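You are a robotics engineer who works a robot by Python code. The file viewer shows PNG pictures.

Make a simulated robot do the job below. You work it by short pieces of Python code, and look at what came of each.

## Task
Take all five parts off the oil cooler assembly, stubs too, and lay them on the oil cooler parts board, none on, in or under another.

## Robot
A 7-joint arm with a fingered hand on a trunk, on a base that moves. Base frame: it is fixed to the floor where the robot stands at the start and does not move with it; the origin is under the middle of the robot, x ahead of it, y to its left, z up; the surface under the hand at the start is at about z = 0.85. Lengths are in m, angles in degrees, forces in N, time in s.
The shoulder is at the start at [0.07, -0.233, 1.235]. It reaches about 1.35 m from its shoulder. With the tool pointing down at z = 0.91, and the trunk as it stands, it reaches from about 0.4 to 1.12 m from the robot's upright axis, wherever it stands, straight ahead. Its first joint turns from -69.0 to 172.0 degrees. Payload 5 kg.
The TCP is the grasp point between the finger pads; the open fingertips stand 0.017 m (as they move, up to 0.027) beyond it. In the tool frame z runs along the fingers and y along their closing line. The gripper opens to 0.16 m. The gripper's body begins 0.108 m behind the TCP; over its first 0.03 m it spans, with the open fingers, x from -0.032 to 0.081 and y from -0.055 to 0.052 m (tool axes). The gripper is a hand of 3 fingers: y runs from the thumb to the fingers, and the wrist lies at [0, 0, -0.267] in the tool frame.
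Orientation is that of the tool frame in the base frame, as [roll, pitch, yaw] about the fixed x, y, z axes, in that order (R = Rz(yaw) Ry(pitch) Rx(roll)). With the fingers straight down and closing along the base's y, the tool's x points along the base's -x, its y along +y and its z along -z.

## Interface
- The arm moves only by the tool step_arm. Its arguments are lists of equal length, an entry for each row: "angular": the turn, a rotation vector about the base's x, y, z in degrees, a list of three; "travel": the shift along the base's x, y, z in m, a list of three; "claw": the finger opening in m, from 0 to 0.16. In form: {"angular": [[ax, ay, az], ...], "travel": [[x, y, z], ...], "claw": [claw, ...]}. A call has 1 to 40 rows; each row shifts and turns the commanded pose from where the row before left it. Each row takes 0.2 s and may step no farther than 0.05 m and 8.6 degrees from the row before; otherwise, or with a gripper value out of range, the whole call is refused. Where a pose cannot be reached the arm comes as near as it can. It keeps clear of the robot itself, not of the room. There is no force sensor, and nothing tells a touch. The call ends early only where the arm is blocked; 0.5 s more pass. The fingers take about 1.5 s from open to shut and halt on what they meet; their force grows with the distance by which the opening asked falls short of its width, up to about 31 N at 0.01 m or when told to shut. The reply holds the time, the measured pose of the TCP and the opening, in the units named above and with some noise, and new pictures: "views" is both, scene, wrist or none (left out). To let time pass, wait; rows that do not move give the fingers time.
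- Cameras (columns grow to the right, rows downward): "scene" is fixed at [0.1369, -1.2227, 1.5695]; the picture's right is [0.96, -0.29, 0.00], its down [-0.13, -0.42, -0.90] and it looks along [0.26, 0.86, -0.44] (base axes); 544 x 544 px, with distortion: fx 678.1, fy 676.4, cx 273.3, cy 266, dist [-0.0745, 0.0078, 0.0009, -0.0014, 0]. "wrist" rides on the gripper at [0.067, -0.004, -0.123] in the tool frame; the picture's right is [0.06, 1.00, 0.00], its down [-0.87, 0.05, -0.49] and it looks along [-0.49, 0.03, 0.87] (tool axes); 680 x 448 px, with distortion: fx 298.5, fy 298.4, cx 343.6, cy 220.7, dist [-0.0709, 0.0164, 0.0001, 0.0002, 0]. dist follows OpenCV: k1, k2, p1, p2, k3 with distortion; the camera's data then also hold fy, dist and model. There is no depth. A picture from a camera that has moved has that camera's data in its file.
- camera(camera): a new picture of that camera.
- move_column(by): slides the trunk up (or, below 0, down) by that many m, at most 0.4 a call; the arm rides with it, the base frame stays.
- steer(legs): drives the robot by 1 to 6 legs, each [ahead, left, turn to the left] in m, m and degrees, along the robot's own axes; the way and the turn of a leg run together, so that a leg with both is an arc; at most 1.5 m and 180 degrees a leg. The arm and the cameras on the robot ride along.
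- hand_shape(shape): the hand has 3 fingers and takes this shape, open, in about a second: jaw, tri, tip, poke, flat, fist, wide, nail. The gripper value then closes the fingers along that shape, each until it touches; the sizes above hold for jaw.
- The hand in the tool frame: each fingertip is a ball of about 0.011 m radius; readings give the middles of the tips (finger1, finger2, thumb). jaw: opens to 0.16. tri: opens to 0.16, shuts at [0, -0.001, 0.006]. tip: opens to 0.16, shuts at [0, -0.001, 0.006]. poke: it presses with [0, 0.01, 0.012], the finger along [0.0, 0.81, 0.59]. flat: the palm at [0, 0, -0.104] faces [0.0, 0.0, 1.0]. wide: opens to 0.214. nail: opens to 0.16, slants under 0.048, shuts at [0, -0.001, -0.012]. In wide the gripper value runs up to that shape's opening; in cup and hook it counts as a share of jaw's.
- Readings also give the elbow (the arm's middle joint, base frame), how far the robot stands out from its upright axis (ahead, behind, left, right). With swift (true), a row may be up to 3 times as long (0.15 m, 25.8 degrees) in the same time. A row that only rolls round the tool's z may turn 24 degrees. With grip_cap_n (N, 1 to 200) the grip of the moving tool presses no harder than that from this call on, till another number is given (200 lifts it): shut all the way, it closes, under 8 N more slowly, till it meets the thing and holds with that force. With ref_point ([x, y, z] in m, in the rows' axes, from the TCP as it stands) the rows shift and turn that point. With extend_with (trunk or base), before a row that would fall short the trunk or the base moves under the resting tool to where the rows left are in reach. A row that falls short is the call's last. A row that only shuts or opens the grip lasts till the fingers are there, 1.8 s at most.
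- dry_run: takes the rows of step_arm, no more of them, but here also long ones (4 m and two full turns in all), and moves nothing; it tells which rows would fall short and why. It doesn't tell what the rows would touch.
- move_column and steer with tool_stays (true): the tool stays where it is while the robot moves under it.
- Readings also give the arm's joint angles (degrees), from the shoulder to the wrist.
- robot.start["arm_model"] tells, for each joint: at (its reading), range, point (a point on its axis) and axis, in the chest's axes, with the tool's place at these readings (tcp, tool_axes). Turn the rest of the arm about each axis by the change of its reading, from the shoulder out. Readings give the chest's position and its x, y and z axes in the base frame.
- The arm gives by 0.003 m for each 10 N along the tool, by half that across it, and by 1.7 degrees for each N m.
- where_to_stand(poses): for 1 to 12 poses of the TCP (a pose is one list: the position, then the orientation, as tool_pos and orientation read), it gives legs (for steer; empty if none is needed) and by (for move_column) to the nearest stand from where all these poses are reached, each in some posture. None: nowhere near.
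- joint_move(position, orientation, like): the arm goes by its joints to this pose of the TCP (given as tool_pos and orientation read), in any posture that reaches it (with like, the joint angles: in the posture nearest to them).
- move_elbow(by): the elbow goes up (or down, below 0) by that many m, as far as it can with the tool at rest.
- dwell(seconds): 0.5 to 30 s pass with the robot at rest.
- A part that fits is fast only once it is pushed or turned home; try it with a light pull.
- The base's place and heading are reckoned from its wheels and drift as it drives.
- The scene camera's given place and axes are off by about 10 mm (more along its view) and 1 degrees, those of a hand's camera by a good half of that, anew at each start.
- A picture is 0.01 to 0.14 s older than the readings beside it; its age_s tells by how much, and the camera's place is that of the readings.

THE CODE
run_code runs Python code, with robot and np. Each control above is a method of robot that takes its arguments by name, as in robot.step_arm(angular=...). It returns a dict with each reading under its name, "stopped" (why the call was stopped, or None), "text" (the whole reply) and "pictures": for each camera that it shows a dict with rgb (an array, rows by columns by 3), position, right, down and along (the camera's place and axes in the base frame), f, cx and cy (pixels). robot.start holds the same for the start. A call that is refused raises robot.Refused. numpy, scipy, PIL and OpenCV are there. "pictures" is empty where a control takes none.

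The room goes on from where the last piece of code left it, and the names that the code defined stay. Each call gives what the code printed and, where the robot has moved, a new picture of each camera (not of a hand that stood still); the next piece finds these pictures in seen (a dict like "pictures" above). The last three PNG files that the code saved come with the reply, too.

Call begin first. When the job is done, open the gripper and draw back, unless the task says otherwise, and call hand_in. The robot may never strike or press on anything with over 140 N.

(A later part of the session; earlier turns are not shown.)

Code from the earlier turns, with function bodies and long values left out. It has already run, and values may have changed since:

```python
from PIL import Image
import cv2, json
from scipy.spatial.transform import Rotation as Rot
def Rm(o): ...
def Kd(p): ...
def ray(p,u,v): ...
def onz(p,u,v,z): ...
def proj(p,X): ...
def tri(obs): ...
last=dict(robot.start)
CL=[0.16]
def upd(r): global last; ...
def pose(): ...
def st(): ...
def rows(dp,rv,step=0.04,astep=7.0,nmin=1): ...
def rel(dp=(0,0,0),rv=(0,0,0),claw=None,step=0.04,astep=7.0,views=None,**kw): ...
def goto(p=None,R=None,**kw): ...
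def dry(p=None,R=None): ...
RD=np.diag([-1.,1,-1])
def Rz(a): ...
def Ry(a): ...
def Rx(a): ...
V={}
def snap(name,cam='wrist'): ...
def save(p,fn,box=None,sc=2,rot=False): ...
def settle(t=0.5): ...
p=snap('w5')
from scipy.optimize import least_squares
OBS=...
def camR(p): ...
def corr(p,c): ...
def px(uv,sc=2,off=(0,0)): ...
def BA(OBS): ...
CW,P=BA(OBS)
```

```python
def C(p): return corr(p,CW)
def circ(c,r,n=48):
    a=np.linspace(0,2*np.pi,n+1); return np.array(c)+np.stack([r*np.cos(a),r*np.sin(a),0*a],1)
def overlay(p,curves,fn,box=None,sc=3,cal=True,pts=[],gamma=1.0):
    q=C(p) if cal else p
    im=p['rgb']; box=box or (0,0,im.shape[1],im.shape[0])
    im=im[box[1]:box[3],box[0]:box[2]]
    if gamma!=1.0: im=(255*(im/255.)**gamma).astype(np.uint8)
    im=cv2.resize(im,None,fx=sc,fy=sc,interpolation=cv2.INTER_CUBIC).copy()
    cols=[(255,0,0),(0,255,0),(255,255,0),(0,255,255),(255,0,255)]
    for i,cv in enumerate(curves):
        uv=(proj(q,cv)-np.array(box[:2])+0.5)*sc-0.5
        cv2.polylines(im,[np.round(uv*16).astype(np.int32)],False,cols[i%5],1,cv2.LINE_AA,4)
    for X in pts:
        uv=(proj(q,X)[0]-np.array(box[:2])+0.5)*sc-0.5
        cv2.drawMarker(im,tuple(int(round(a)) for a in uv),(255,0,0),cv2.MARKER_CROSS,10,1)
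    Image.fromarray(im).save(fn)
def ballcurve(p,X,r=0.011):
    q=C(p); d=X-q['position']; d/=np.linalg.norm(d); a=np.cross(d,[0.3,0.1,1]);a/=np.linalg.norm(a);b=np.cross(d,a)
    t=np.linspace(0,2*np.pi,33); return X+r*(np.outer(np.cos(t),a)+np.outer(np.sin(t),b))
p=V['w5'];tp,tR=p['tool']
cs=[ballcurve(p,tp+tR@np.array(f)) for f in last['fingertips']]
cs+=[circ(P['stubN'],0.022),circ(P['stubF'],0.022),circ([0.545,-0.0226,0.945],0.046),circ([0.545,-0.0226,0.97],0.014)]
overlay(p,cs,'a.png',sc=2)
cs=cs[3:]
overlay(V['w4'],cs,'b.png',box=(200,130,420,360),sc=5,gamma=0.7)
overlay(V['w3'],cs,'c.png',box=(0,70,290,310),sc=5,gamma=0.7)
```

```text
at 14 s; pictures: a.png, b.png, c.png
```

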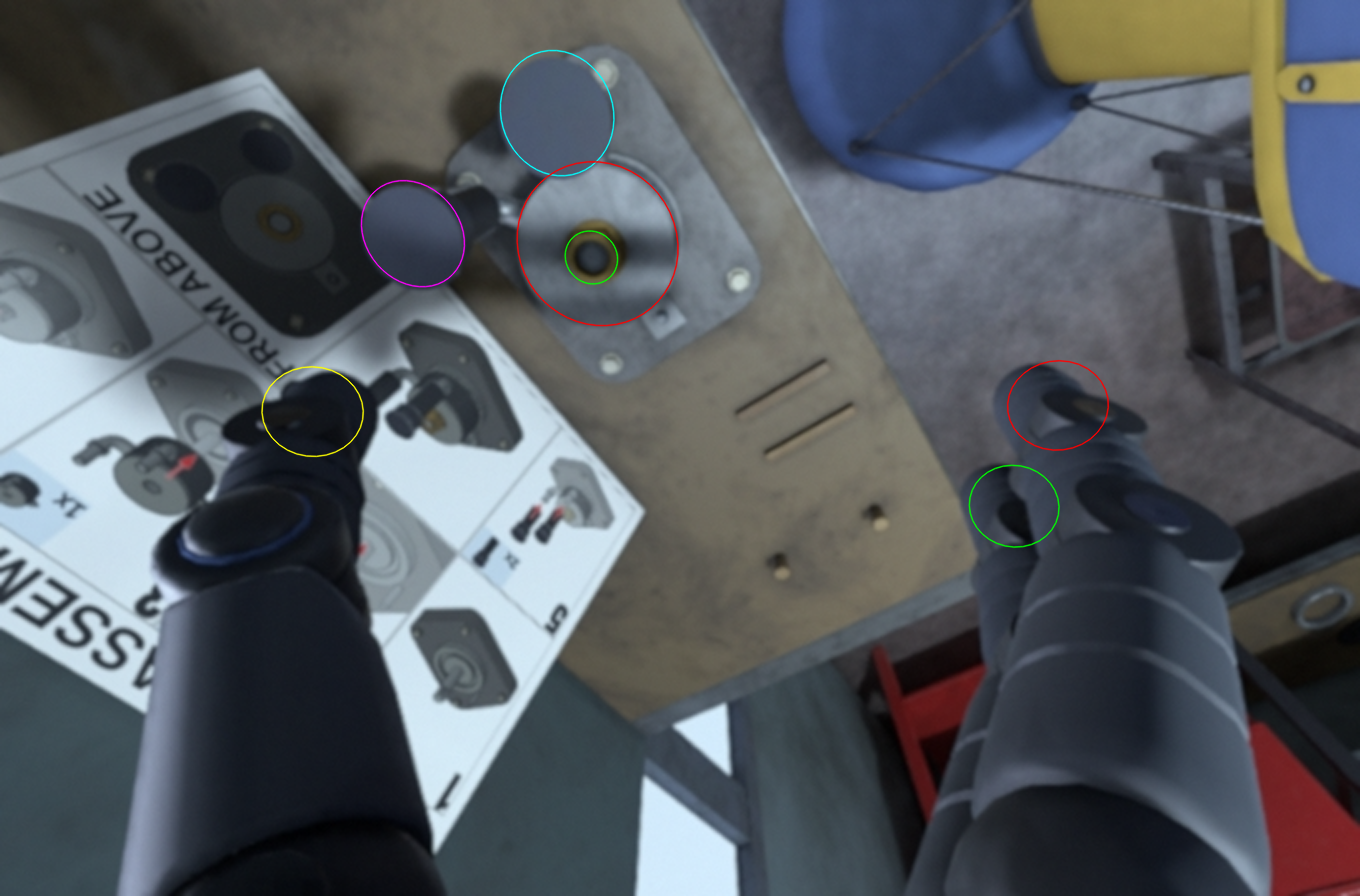

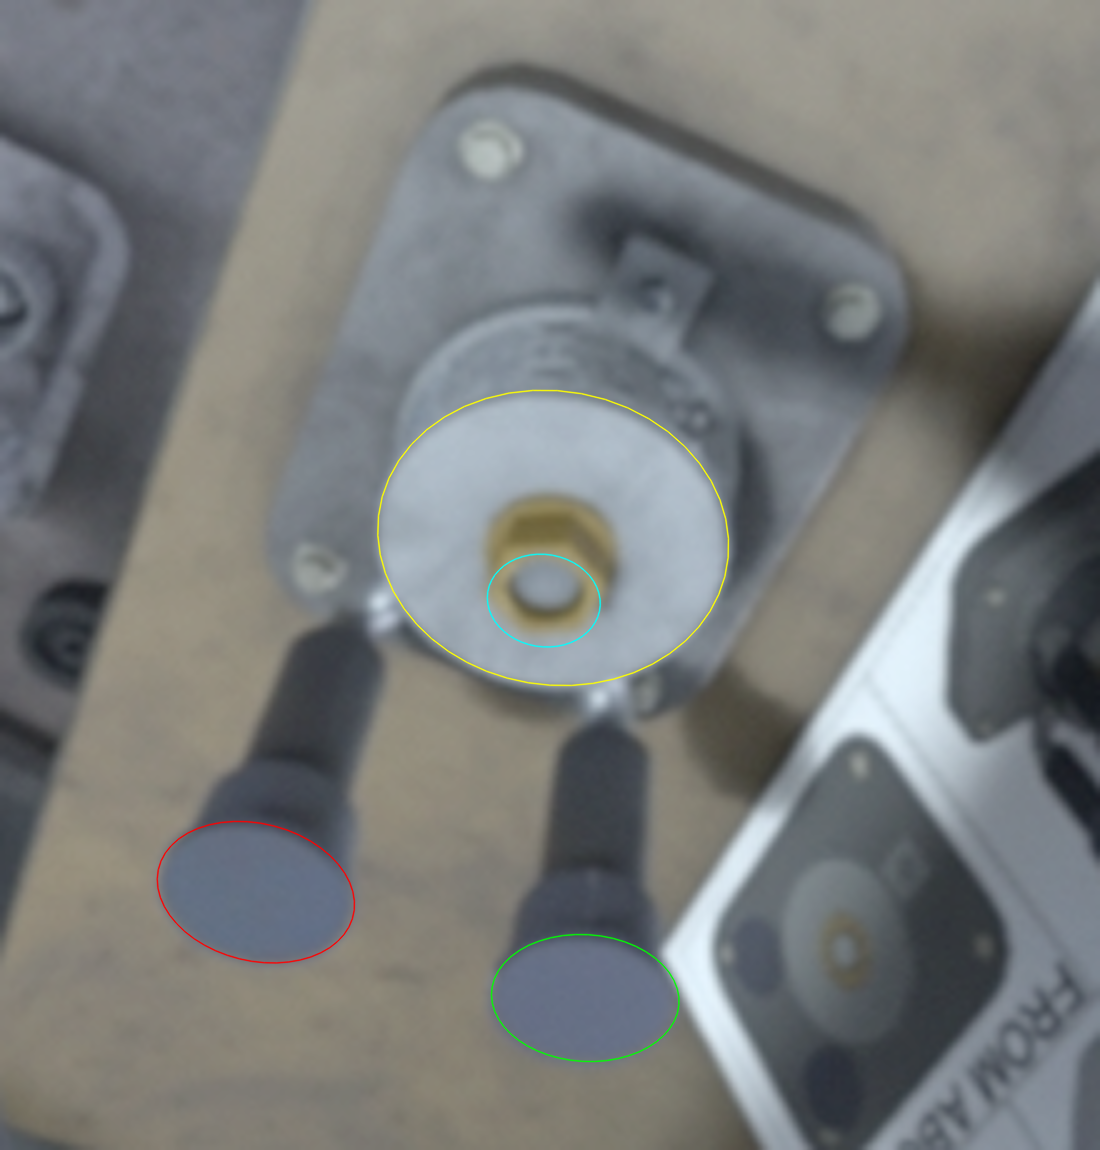

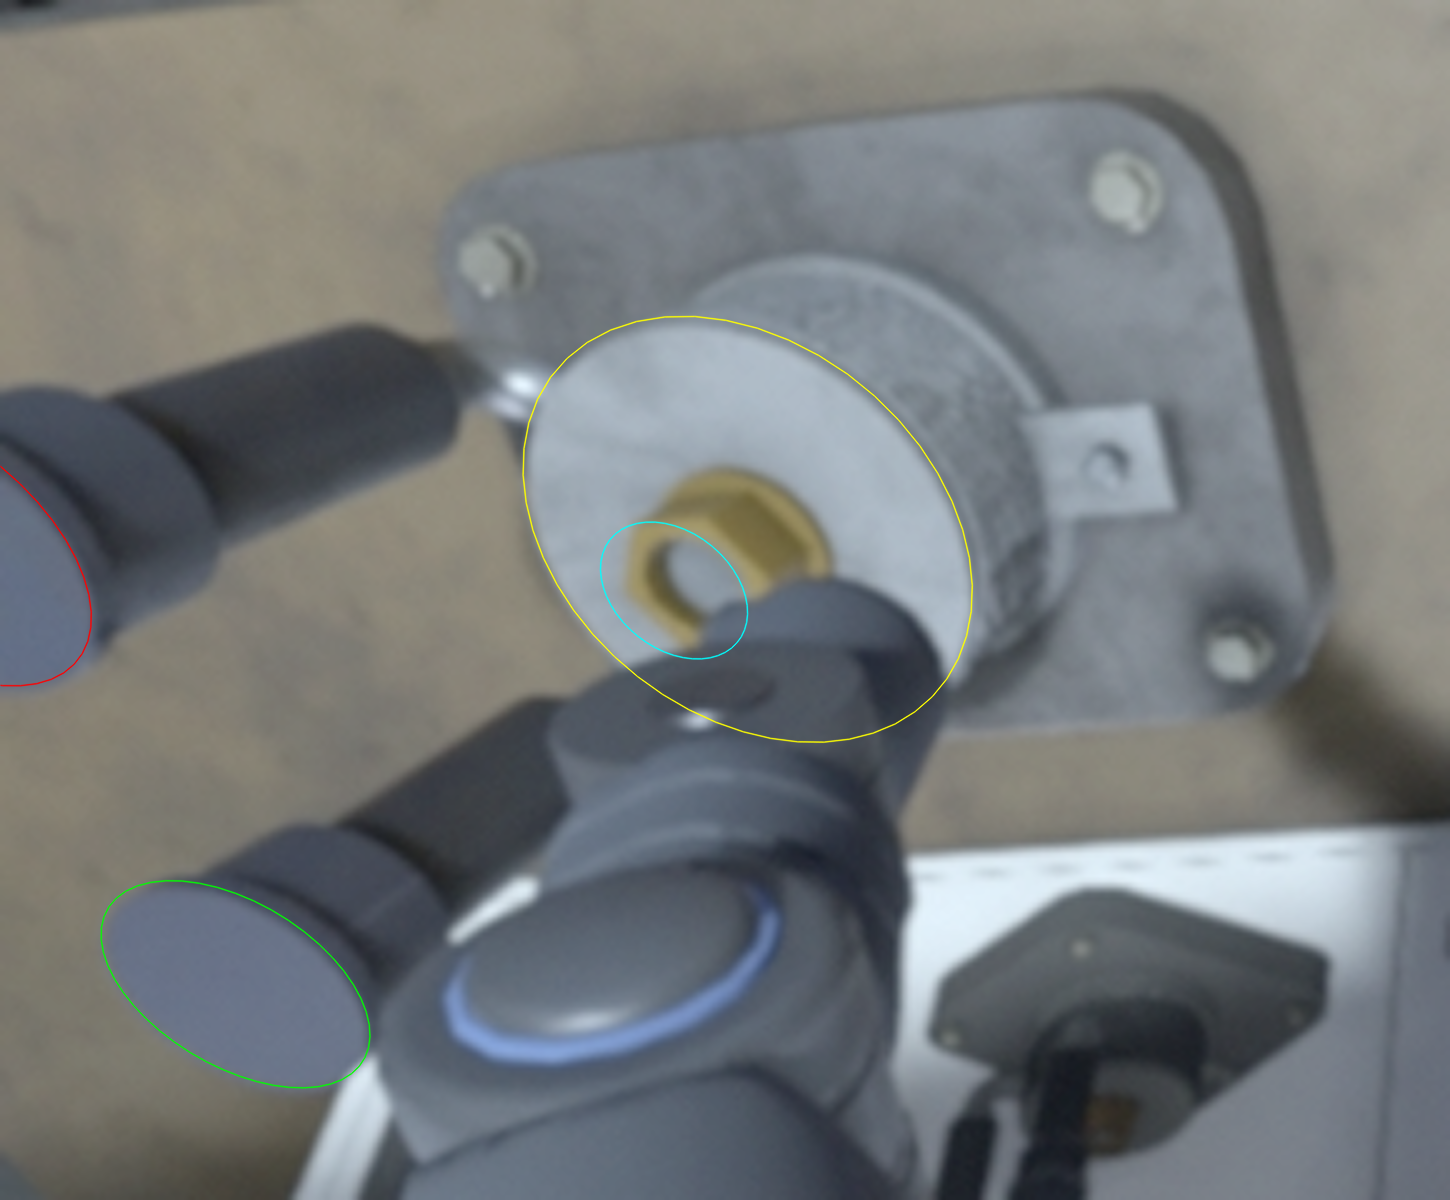

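```python
ims=[snap('s',cam='scene')['rgb'].astype(float) for i in range(6)]
S1=dict(V['s']); S1['rgb']=np.mean(ims,0).astype(np.uint8)
so=dict(bA=(364,611),bC=(484,735),pegN=(216,459),pegF=(360,433),stubN=(497,456),stubF=(641,428),cardL=(544,512),cardR=(931,827),r1n=(262,590),r1f=(393,566),r2n=(232,558),r2f=(361,536),NL=(48,441))
uv=np.array([px(so[n],4,(150,120)) for n in so]);X=np.array([P[n] for n in so])
f=lambda c:np.r_[((proj(corr(S1,c),X)-uv)/0.5).ravel(),c[:3]/0.02,c[3:]/0.012]
o=least_squares(f,np.zeros(6),x_scale=0.01,loss='soft_l1');CS=o.x;print(np.degrees(CS[:3]),CS[3:],np.round(o.fun,1))
def CSf(p):
    q=corr(p,CS); return q
q=CSf(S1)
cs=[]
for n in ['stubN','stubF']:
    x,y,z=P[n]
    cs+=[circ([x,y,1.035],0.022),circ([x,y,1.008],0.019),circ([x,y,0.95],0.0135)]
cs+=[circ([0.545,-0.0226,0.945],0.046),circ([0.545,-0.0226,0.895],0.048)]
overlay(q,cs,'a.png',box=(225,205,345,330),sc=9,cal=False,gamma=0.6)
overlay(q,[],'b.png',box=(225,205,345,330),sc=9,cal=False,gamma=0.6)
```

```text
[-0.3996  0.9087 -0.0708] [0.0122 0.0102 0.0057] [ 0.1  2.3  0.2  1.1 -0.5  1.3  0.4  1.8  0.2 -0.6  0.8  0.4 -0.1 -2.4
 -0.3 -0.1 -0.5 -0.4 -0.9 -1.8  0.2 -0.3 -0.8 -2.5  2.6  0.3 -0.3  0.8
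 -0.1  1.   0.8  0.5]
at 14 s; pictures: a.png, b.png
```

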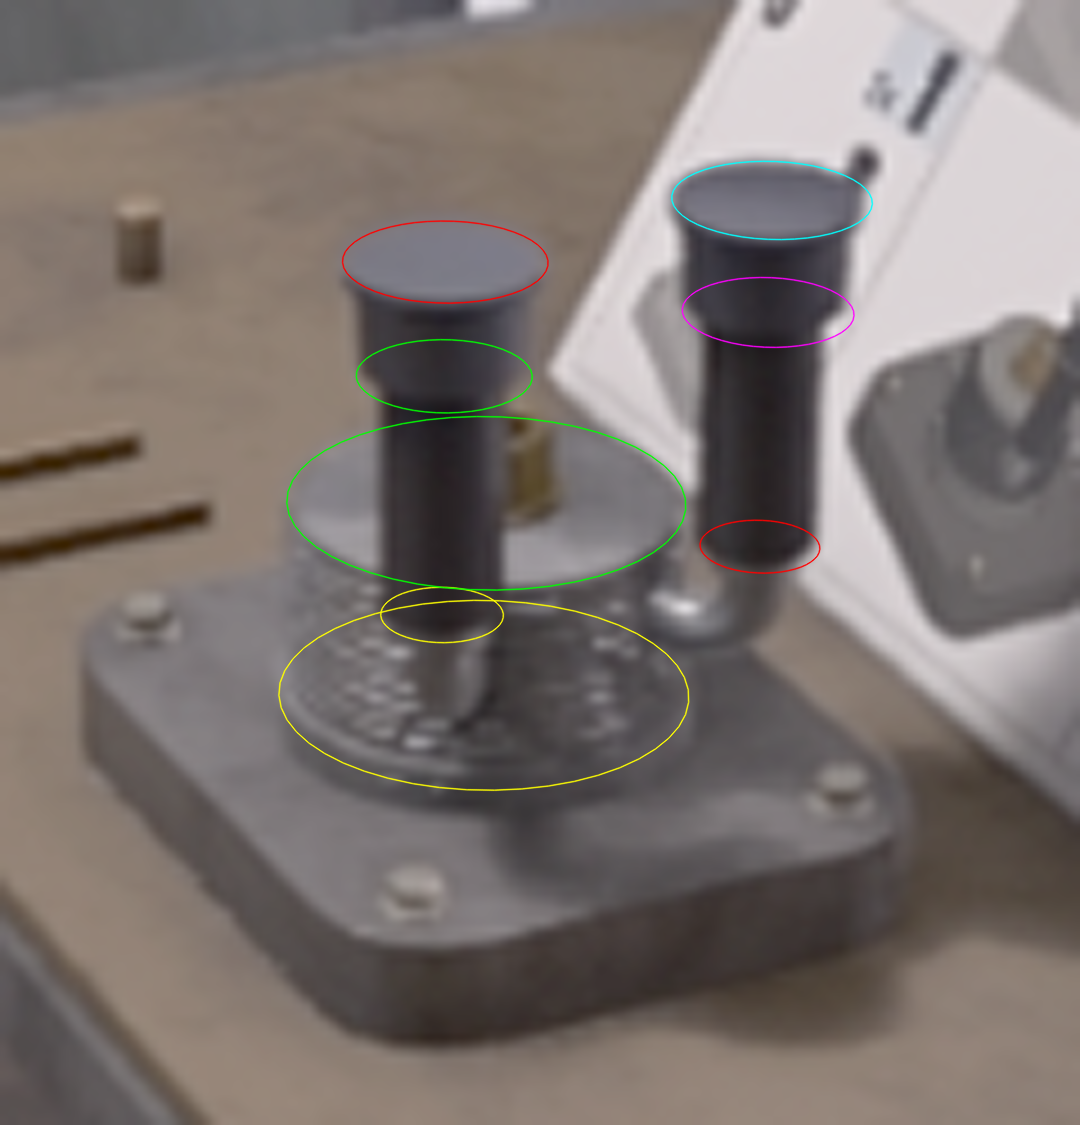

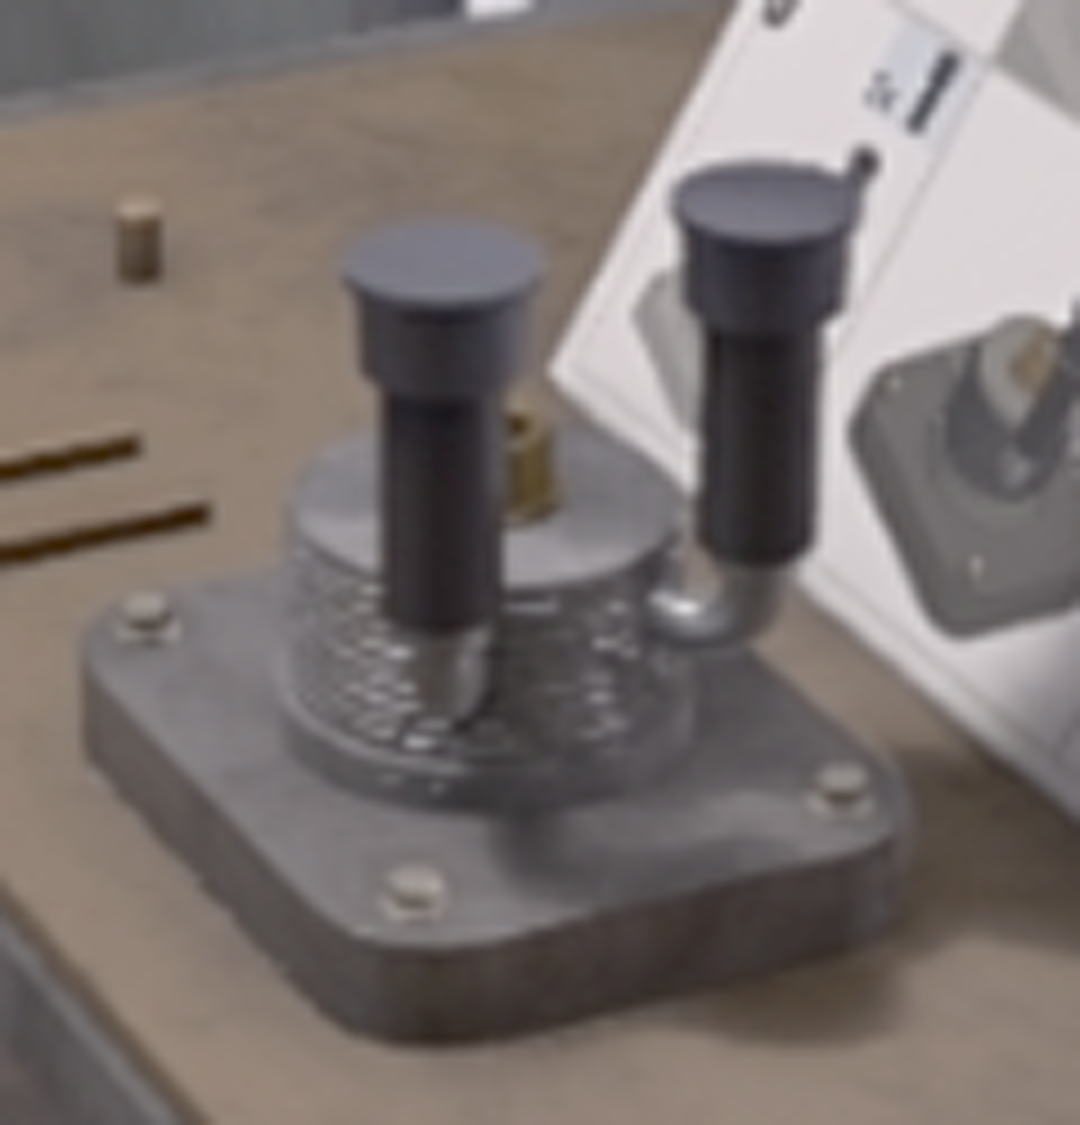

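```python
def grip(w,n=1,**kw):
    CL[0]=w
    return upd(robot.step_arm(angular=[[0,0,0]]*n,travel=[[0,0,0]]*n,claw=[float(w)]*n,**kw))
tiles=[]
for sh,w in [('jaw',0.07),('jaw',0.03),('tri',0.03),('tip',0.03),('nail',0.07),('nail',0.03)]:
    if last['shape']!=sh: upd(robot.hand_shape(shape=sh))
    grip(w); print(sh,w,last['opening'],last['fingertips'])
    p=snap('t',cam='scene'); tiles.append(cv2.resize((255*(p['rgb'][40:180,195:315]/255.)**0.6).astype(np.uint8),None,fx=4,fy=4,interpolation=cv2.INTER_CUBIC))
    snap('f_%s_%d'%(sh,w*1000))
Image.fromarray(np.vstack([np.hstack(tiles[:3]),np.hstack(tiles[3:])])).save('a.png')
ks=[k for k in V if k.startswith('f_')]
Image.fromarray(np.vstack([np.hstack([V[k]['rgb'] for k in ks[i:i+2]]) for i in (0,2,4)])).save('b.png')
upd(robot.hand_shape(shape='jaw'));CL[0]=0.16
```

```text
jaw 0.07 0.0691 [[0.0152, 0.0449, 0.0057], [-0.0149, 0.0452, 0.0062], [-0.0007, -0.0452, 0.0047]]
jaw 0.03 0.0284 [[0.0145, 0.0226, 0.0049], [-0.0151, 0.023, 0.0051], [-0.0005, -0.0229, 0.0031]]
tri 0.03 0.0309 [[0.0148, 0.0246, 0.0058], [-0.0152, 0.0245, 0.0063], [-0.0001, -0.0266, 0.005]]
tip 0.03 0.0306 [[0.0151, 0.0254, 0.0055], [-0.0146, 0.0248, 0.006], [0.0, -0.0276, 0.0033]]
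nail 0.07 0.0702 [[0.0142, 0.0449, 0.0051], [-0.0145, 0.0446, 0.0048], [-0.0005, -0.047, 0.0044]]
nail 0.03 0.0289 [[0.0149, 0.0223, -0.0115], [-0.0148, 0.0234, -0.0113], [-0.0002, -0.026, -0.0141]]
at 30 s; pictures: scene, wrist, a.png, b.png
```

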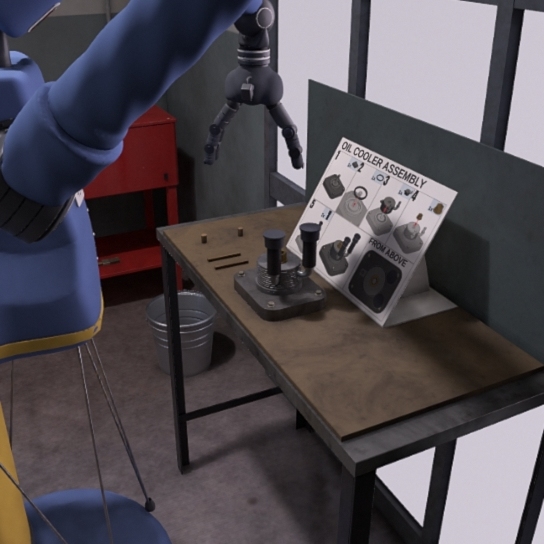

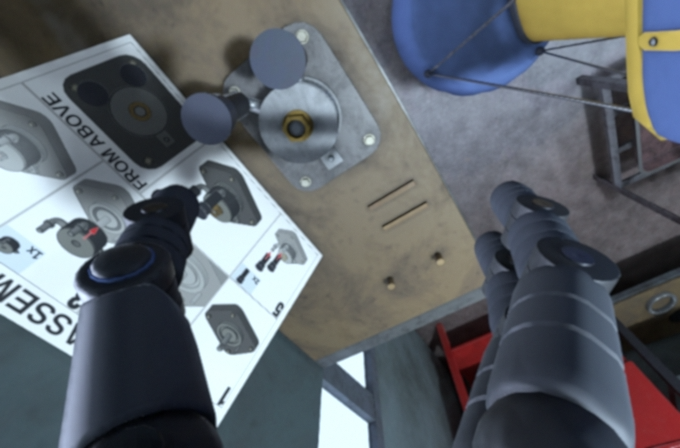

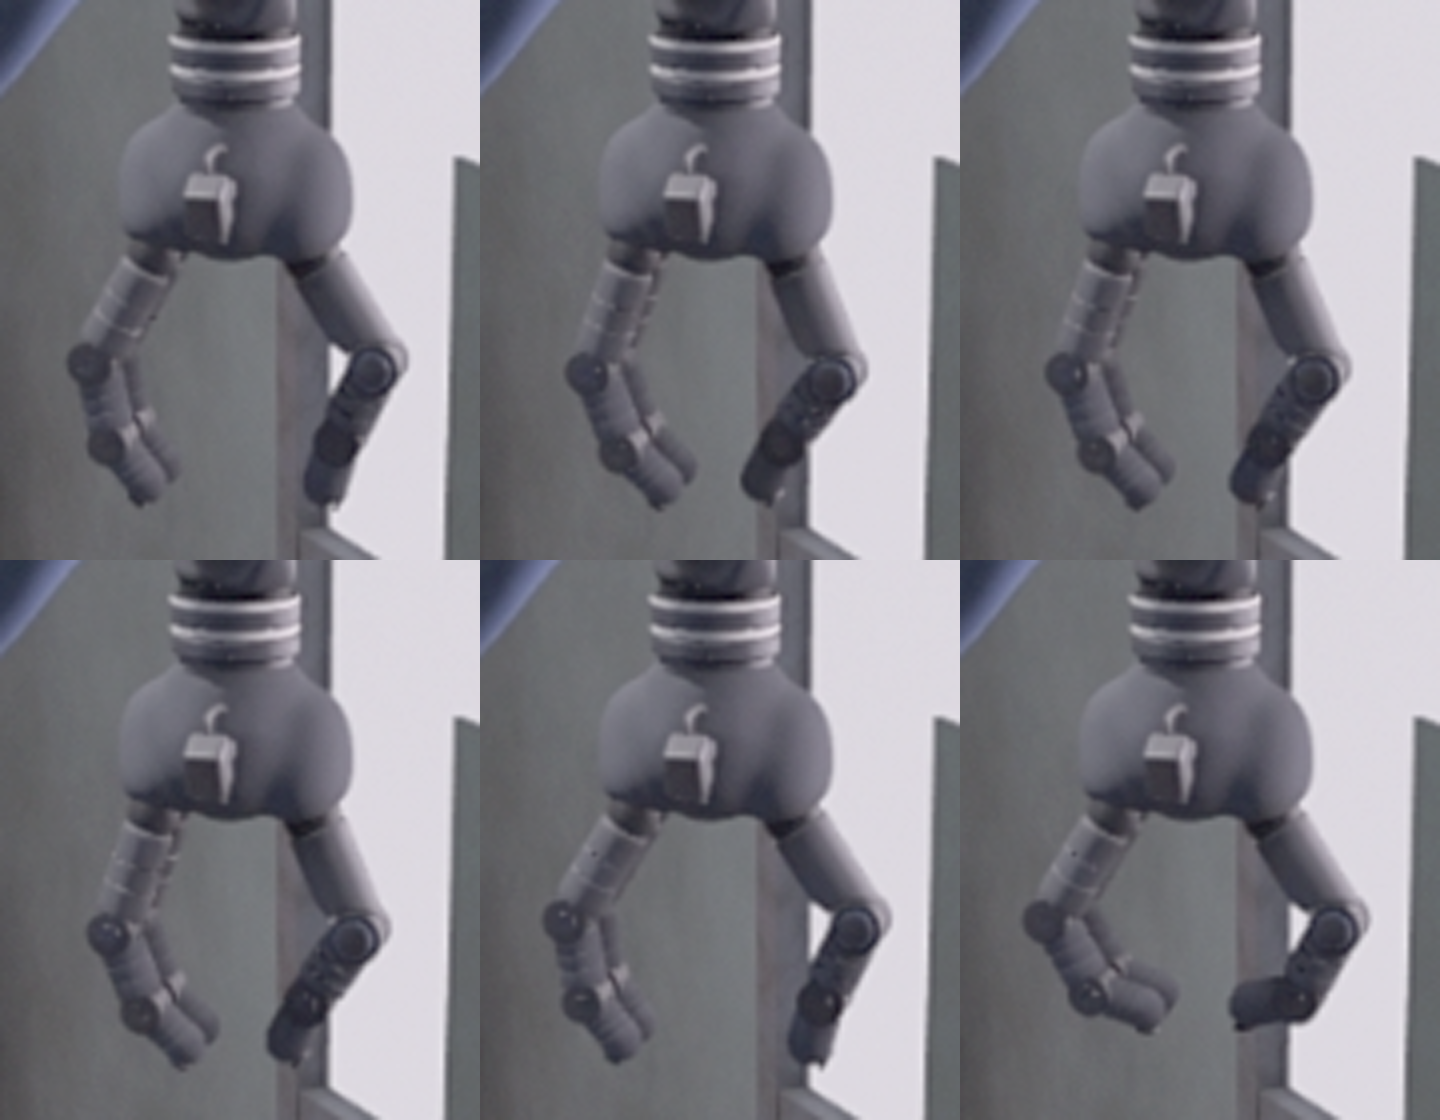

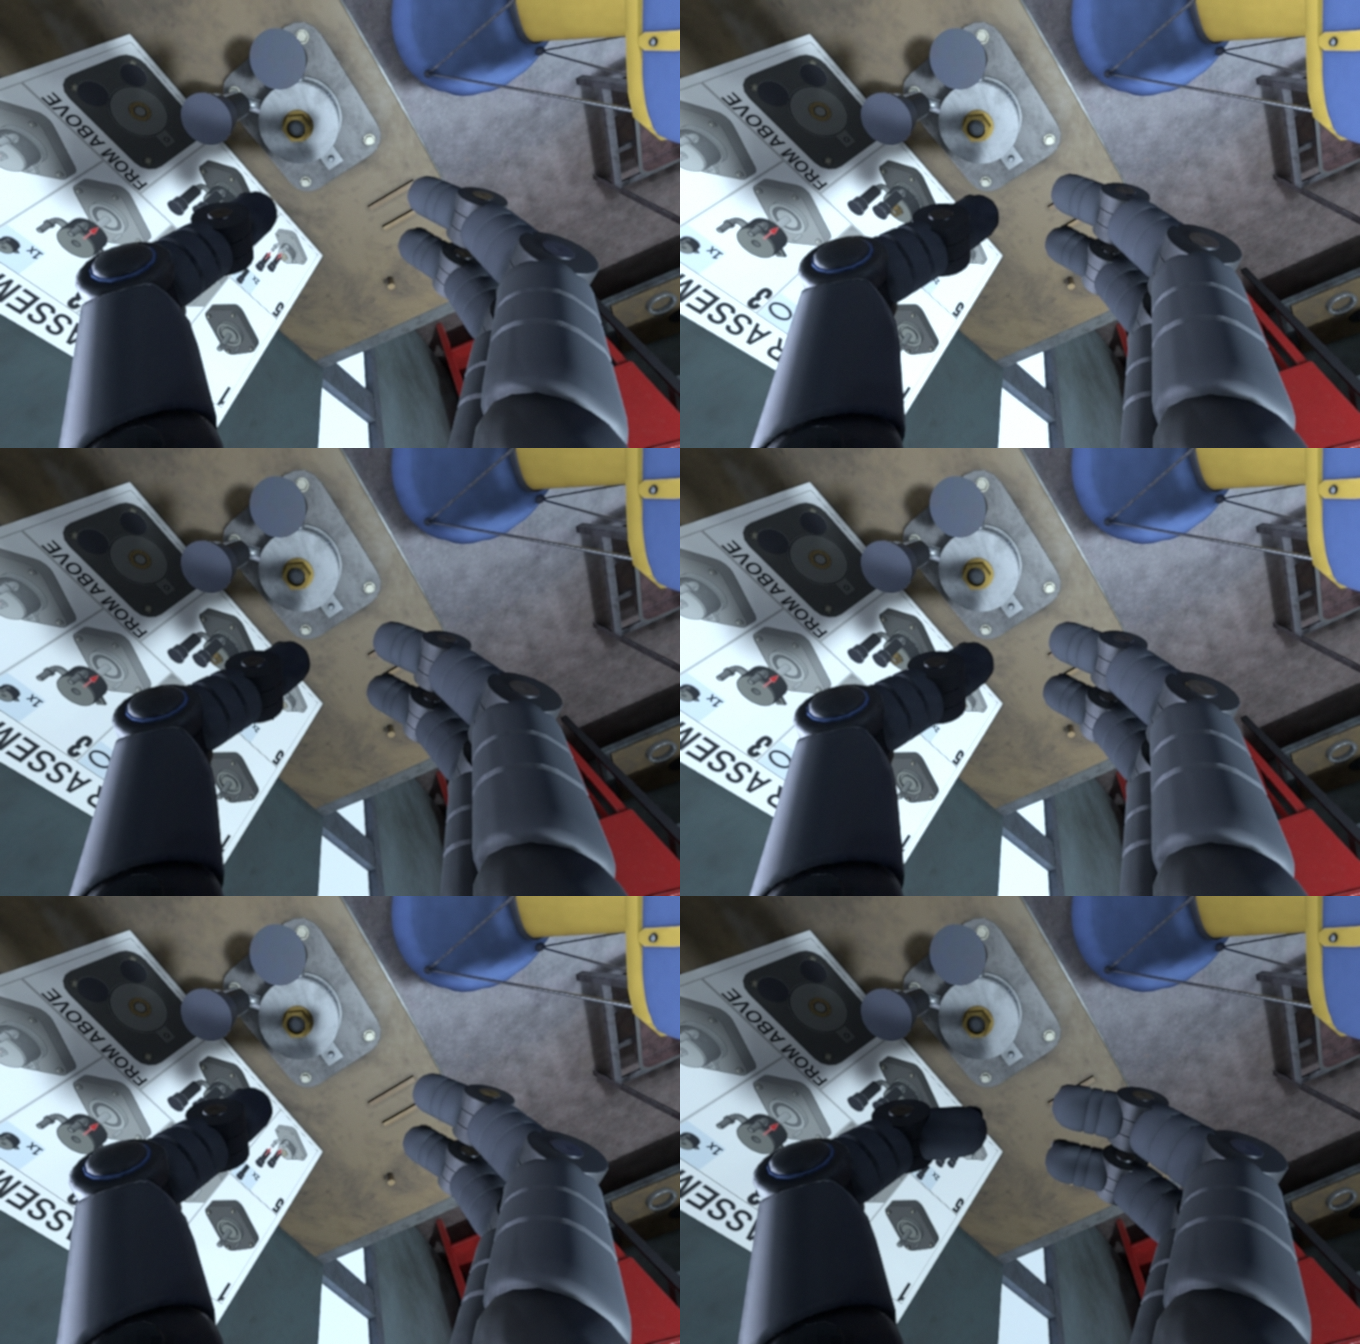

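```python
def meas(n=3):
    ps=[];Rs=[]
    for i in range(n):
        settle(0.5); p_,R_=pose(); ps.append(p_);Rs.append(R_)
    return np.mean(ps,0),Rot.from_matrix(np.array(Rs)).mean().as_matrix()
def exact(p,R,tol=0.0006,**kw):
    goto(p,R,**kw)
    for i in range(3):
        p0,R0=meas(2)
        dp=np.array(p)-p0; rv=Rot.from_matrix(R@R0.T).as_rotvec(degrees=True)
        if np.linalg.norm(dp)<tol and np.linalg.norm(rv)<0.3: break
        rel(dp,rv)
    st()
def wsnap(name,n=3):
    ps=[snap(name) for i in range(n)]
    p=dict(ps[-1]); p['rgb']=np.mean([q['rgb'] for q in ps],0).astype(np.uint8)
    p['position']=np.mean([q['position'] for q in ps],0)
    Rr=Rot.from_matrix(np.array([camR(q) for q in ps])).mean().as_matrix(); p['right'],p['down'],p['along']=Rr.T
    V[name]=p; return p
def ssnap(name='s',n=4):
    ps=[snap(name,cam='scene') for i in range(n)]
    p=dict(ps[-1]); p['rgb']=np.mean([q['rgb'] for q in ps],0).astype(np.uint8)
    p=CSf(p); V[name]=p; return p
R9=Rz(8.7)@RD
goto([0.5147,-0.0846,1.13],R9,claw=0.075)
exact([0.5147,-0.0865,1.07],R9)
p=wsnap('w6')
cs=[circ(P['stubN'],0.022),circ(P['stubF'],0.022),circ([0.545,-0.0226,0.945],0.046)]
overlay(p,cs,'a.png',sc=2)
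```

```text
t 38.0 pos [0.5164, -0.0834, 1.071] ori [179.9, 0.0, -171.3] open 0.0736 q [131.8, 31.3, -110.0, 135.0, -66.8, 26.8, 94.3]
at 38 s; pictures: scene, wrist, a.png
```

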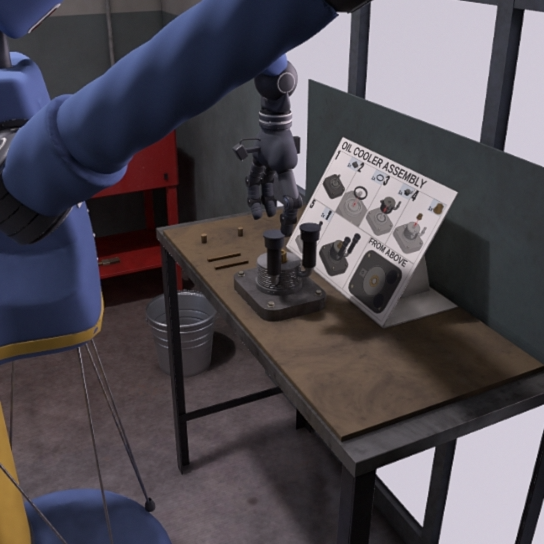

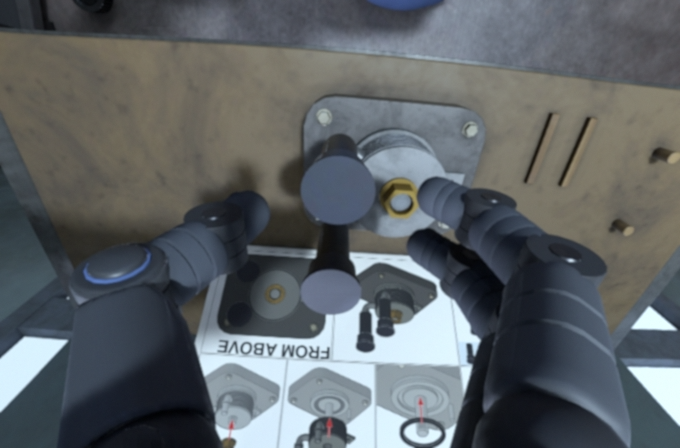

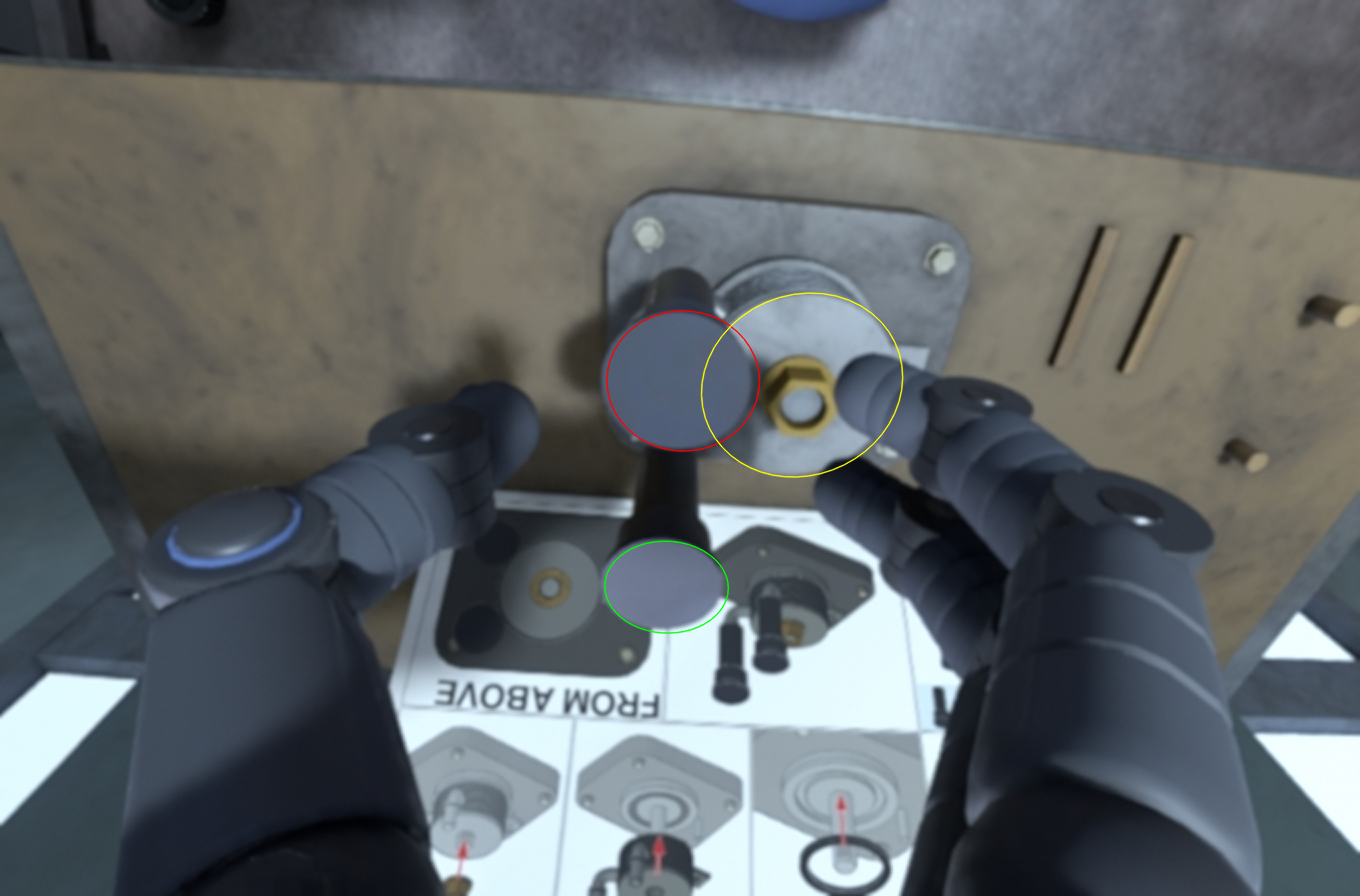

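```python
def show(): print(last['clock'],last['tool_pos'],last['orientation'],last['robot x, y, heading'],last['chest position'])
for i in range(3): settle(0.5); show()
print('move -y 3mm'); rel([0,-0.003,0]); show()
for i in range(3): settle(0.5); show()
print('move 0'); rel([0,0,0]); show()
for i in range(2): settle(0.5); show()
print('move -x 2mm'); rel([-0.002,0,0]); show()
for i in range(2): settle(0.5); show()
print(last['text'])
```

```text
38.5 [0.5163, -0.0834, 1.0711] [179.9, 0.0, -171.3] [-0.0056, -0.0015, -0.1] [0.004, -0.004, 1.2341]
39.0 [0.5163, -0.0835, 1.071] [179.9, 0.0, -171.3] [-0.0056, -0.0015, -0.1] [0.004, -0.004, 1.2341]
39.5 [0.5163, -0.0835, 1.071] [179.9, 0.0, -171.3] [-0.0056, -0.0015, -0.1] [0.004, -0.004, 1.2341]
move -y 3mm
39.9 [0.5149, -0.0862, 1.0715] [179.8, 0.0, -171.3] [-0.0056, -0.0015, -0.1] [0.004, -0.0042, 1.2341]
40.4 [0.5149, -0.0859, 1.0715] [179.9, 0.0, -171.3] [-0.0056, -0.0015, -0.1] [0.004, -0.004, 1.2341]
40.9 [0.5149, -0.086, 1.0715] [179.9, 0.0, -171.3] [-0.0056, -0.0015, -0.1] [0.004, -0.004, 1.2341]
41.4 [0.5149, -0.086, 1.0715] [179.9, 0.0, -171.3] [-0.0056, -0.0015, -0.1] [0.004, -0.004, 1.2341]
move 0
41.7 [0.5149, -0.086, 1.0715] [179.9, 0.0, -171.3] [-0.0056, -0.0015, -0.1] [0.004, -0.004, 1.2341]
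42.2 [0.5149, -0.086, 1.0715] [179.9, 0.0, -171.3] [-0.0056, -0.0015, -0.1] [0.004, -0.004, 1.2341]
42.7 [0.5149, -0.086, 1.0715] [179.9, 0.0, -171.3] [-0.0056, -0.0015, -0.1] [0.004, -0.004, 1.2341]
move -x 2mm
43.2 [0.5152, -0.087, 1.0696] [179.9, 0.0, -171.3] [-0.0056, -0.0015, -0.1] [0.004, -0.0041, 1.2341]
43.7 [0.5142, -0.0871, 1.0702] [179.9, 0.0, -171.3] [-0.0056, -0.0015, -0.1] [0.004, -0.0041, 1.2341]
44.2 [0.5142, -0.087, 1.0702] [179.9, 0.0, -171.3] [-0.0056, -0.0015, -0.1] [0.004, -0.004, 1.2341]
clock: 44.2
tool_pos: [0.5142, -0.087, 1.0702]
orientation: [179.9, 0.0, -171.3]
opening: 0.0736
shape: jaw
fingertips: [[0.0149, 0.0472, 0.0063], [-0.0154, 0.0467, 0.0049], [0.0002, -0.0492, 0.0053]]
joint angles: [131.8, 31.6, -110.0, 135.3, -66.9, 26.7, 94.2]
elbow: [0.4499, -0.496, 1.5577]
trunk travel left (down, up): [-0.625, 0.315]
robot x, y, heading: [-0.0056, -0.0015, -0.1]
stands out: [0.572, 0.28, 0.28, 0.592]
chest position: [0.004, -0.004, 1.2341]
chest axes: [[1.0, 0.0, -0.0036], [0.0, 1.0, 0.0033], [0.0036, -0.0033, 1.0]]
at 44 s; pictures: scene, wrist
```

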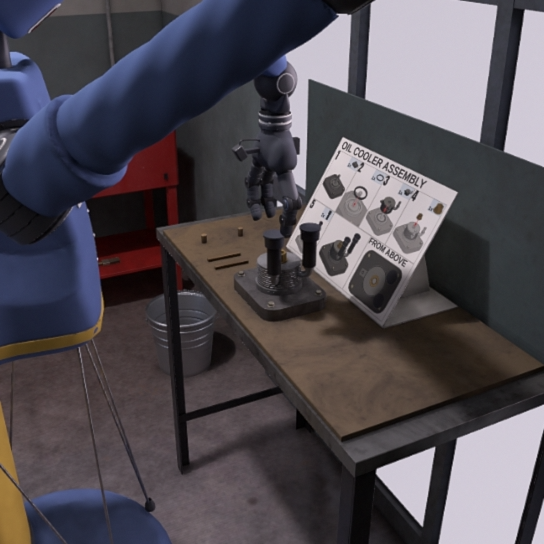

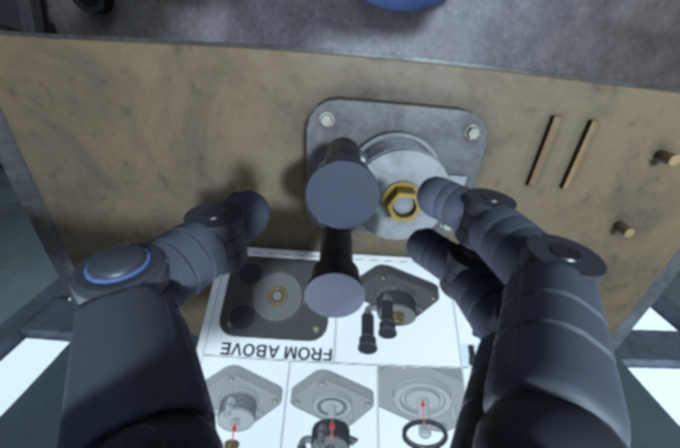

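```python
def exact(p,R,tol=0.0010,**kw):
    goto(p,R,**kw)
    for i in range(5):
        p0,R0=meas(1)
        dp=np.array(p)-p0; rv=Rot.from_matrix(R@R0.T).as_rotvec(degrees=True)
        if np.linalg.norm(dp)<tol and np.linalg.norm(rv)<0.4: break
        rel(dp*0.6,rv*0.6)
    else: settle()
    st()
exact([0.5148,-0.0878,1.003],R9,step=0.015)
p=wsnap('w7'); save(p,'a.png')
grip(0.0,grip_cap_n=12); settle(); st(); print(last['fingertips'])
p=wsnap('w8'); save(p,'b.png')
save(ssnap(),'c.png',box=(210,160,350,330),sc=6)
```

```text
t 47.1 pos [0.515, -0.0875, 1.0028] ori [-179.9, 0.3, -171.3] open 0.0736 q [126.0, 30.2, -112.9, 136.6, -65.5, 18.1, 95.4]
t 50.5 pos [0.5151, -0.0876, 1.0025] ori [-179.9, 0.3, -171.3] open 0.0208 q [125.9, 30.2, -112.9, 136.7, -65.5, 18.1, 95.4]
[[0.0158, 0.0191, 0.0062], [-0.0148, 0.0167, 0.0057], [0.0008, -0.0234, 0.0047]]
at 50 s; pictures: scene, wrist, a.png, b.png, c.png
```

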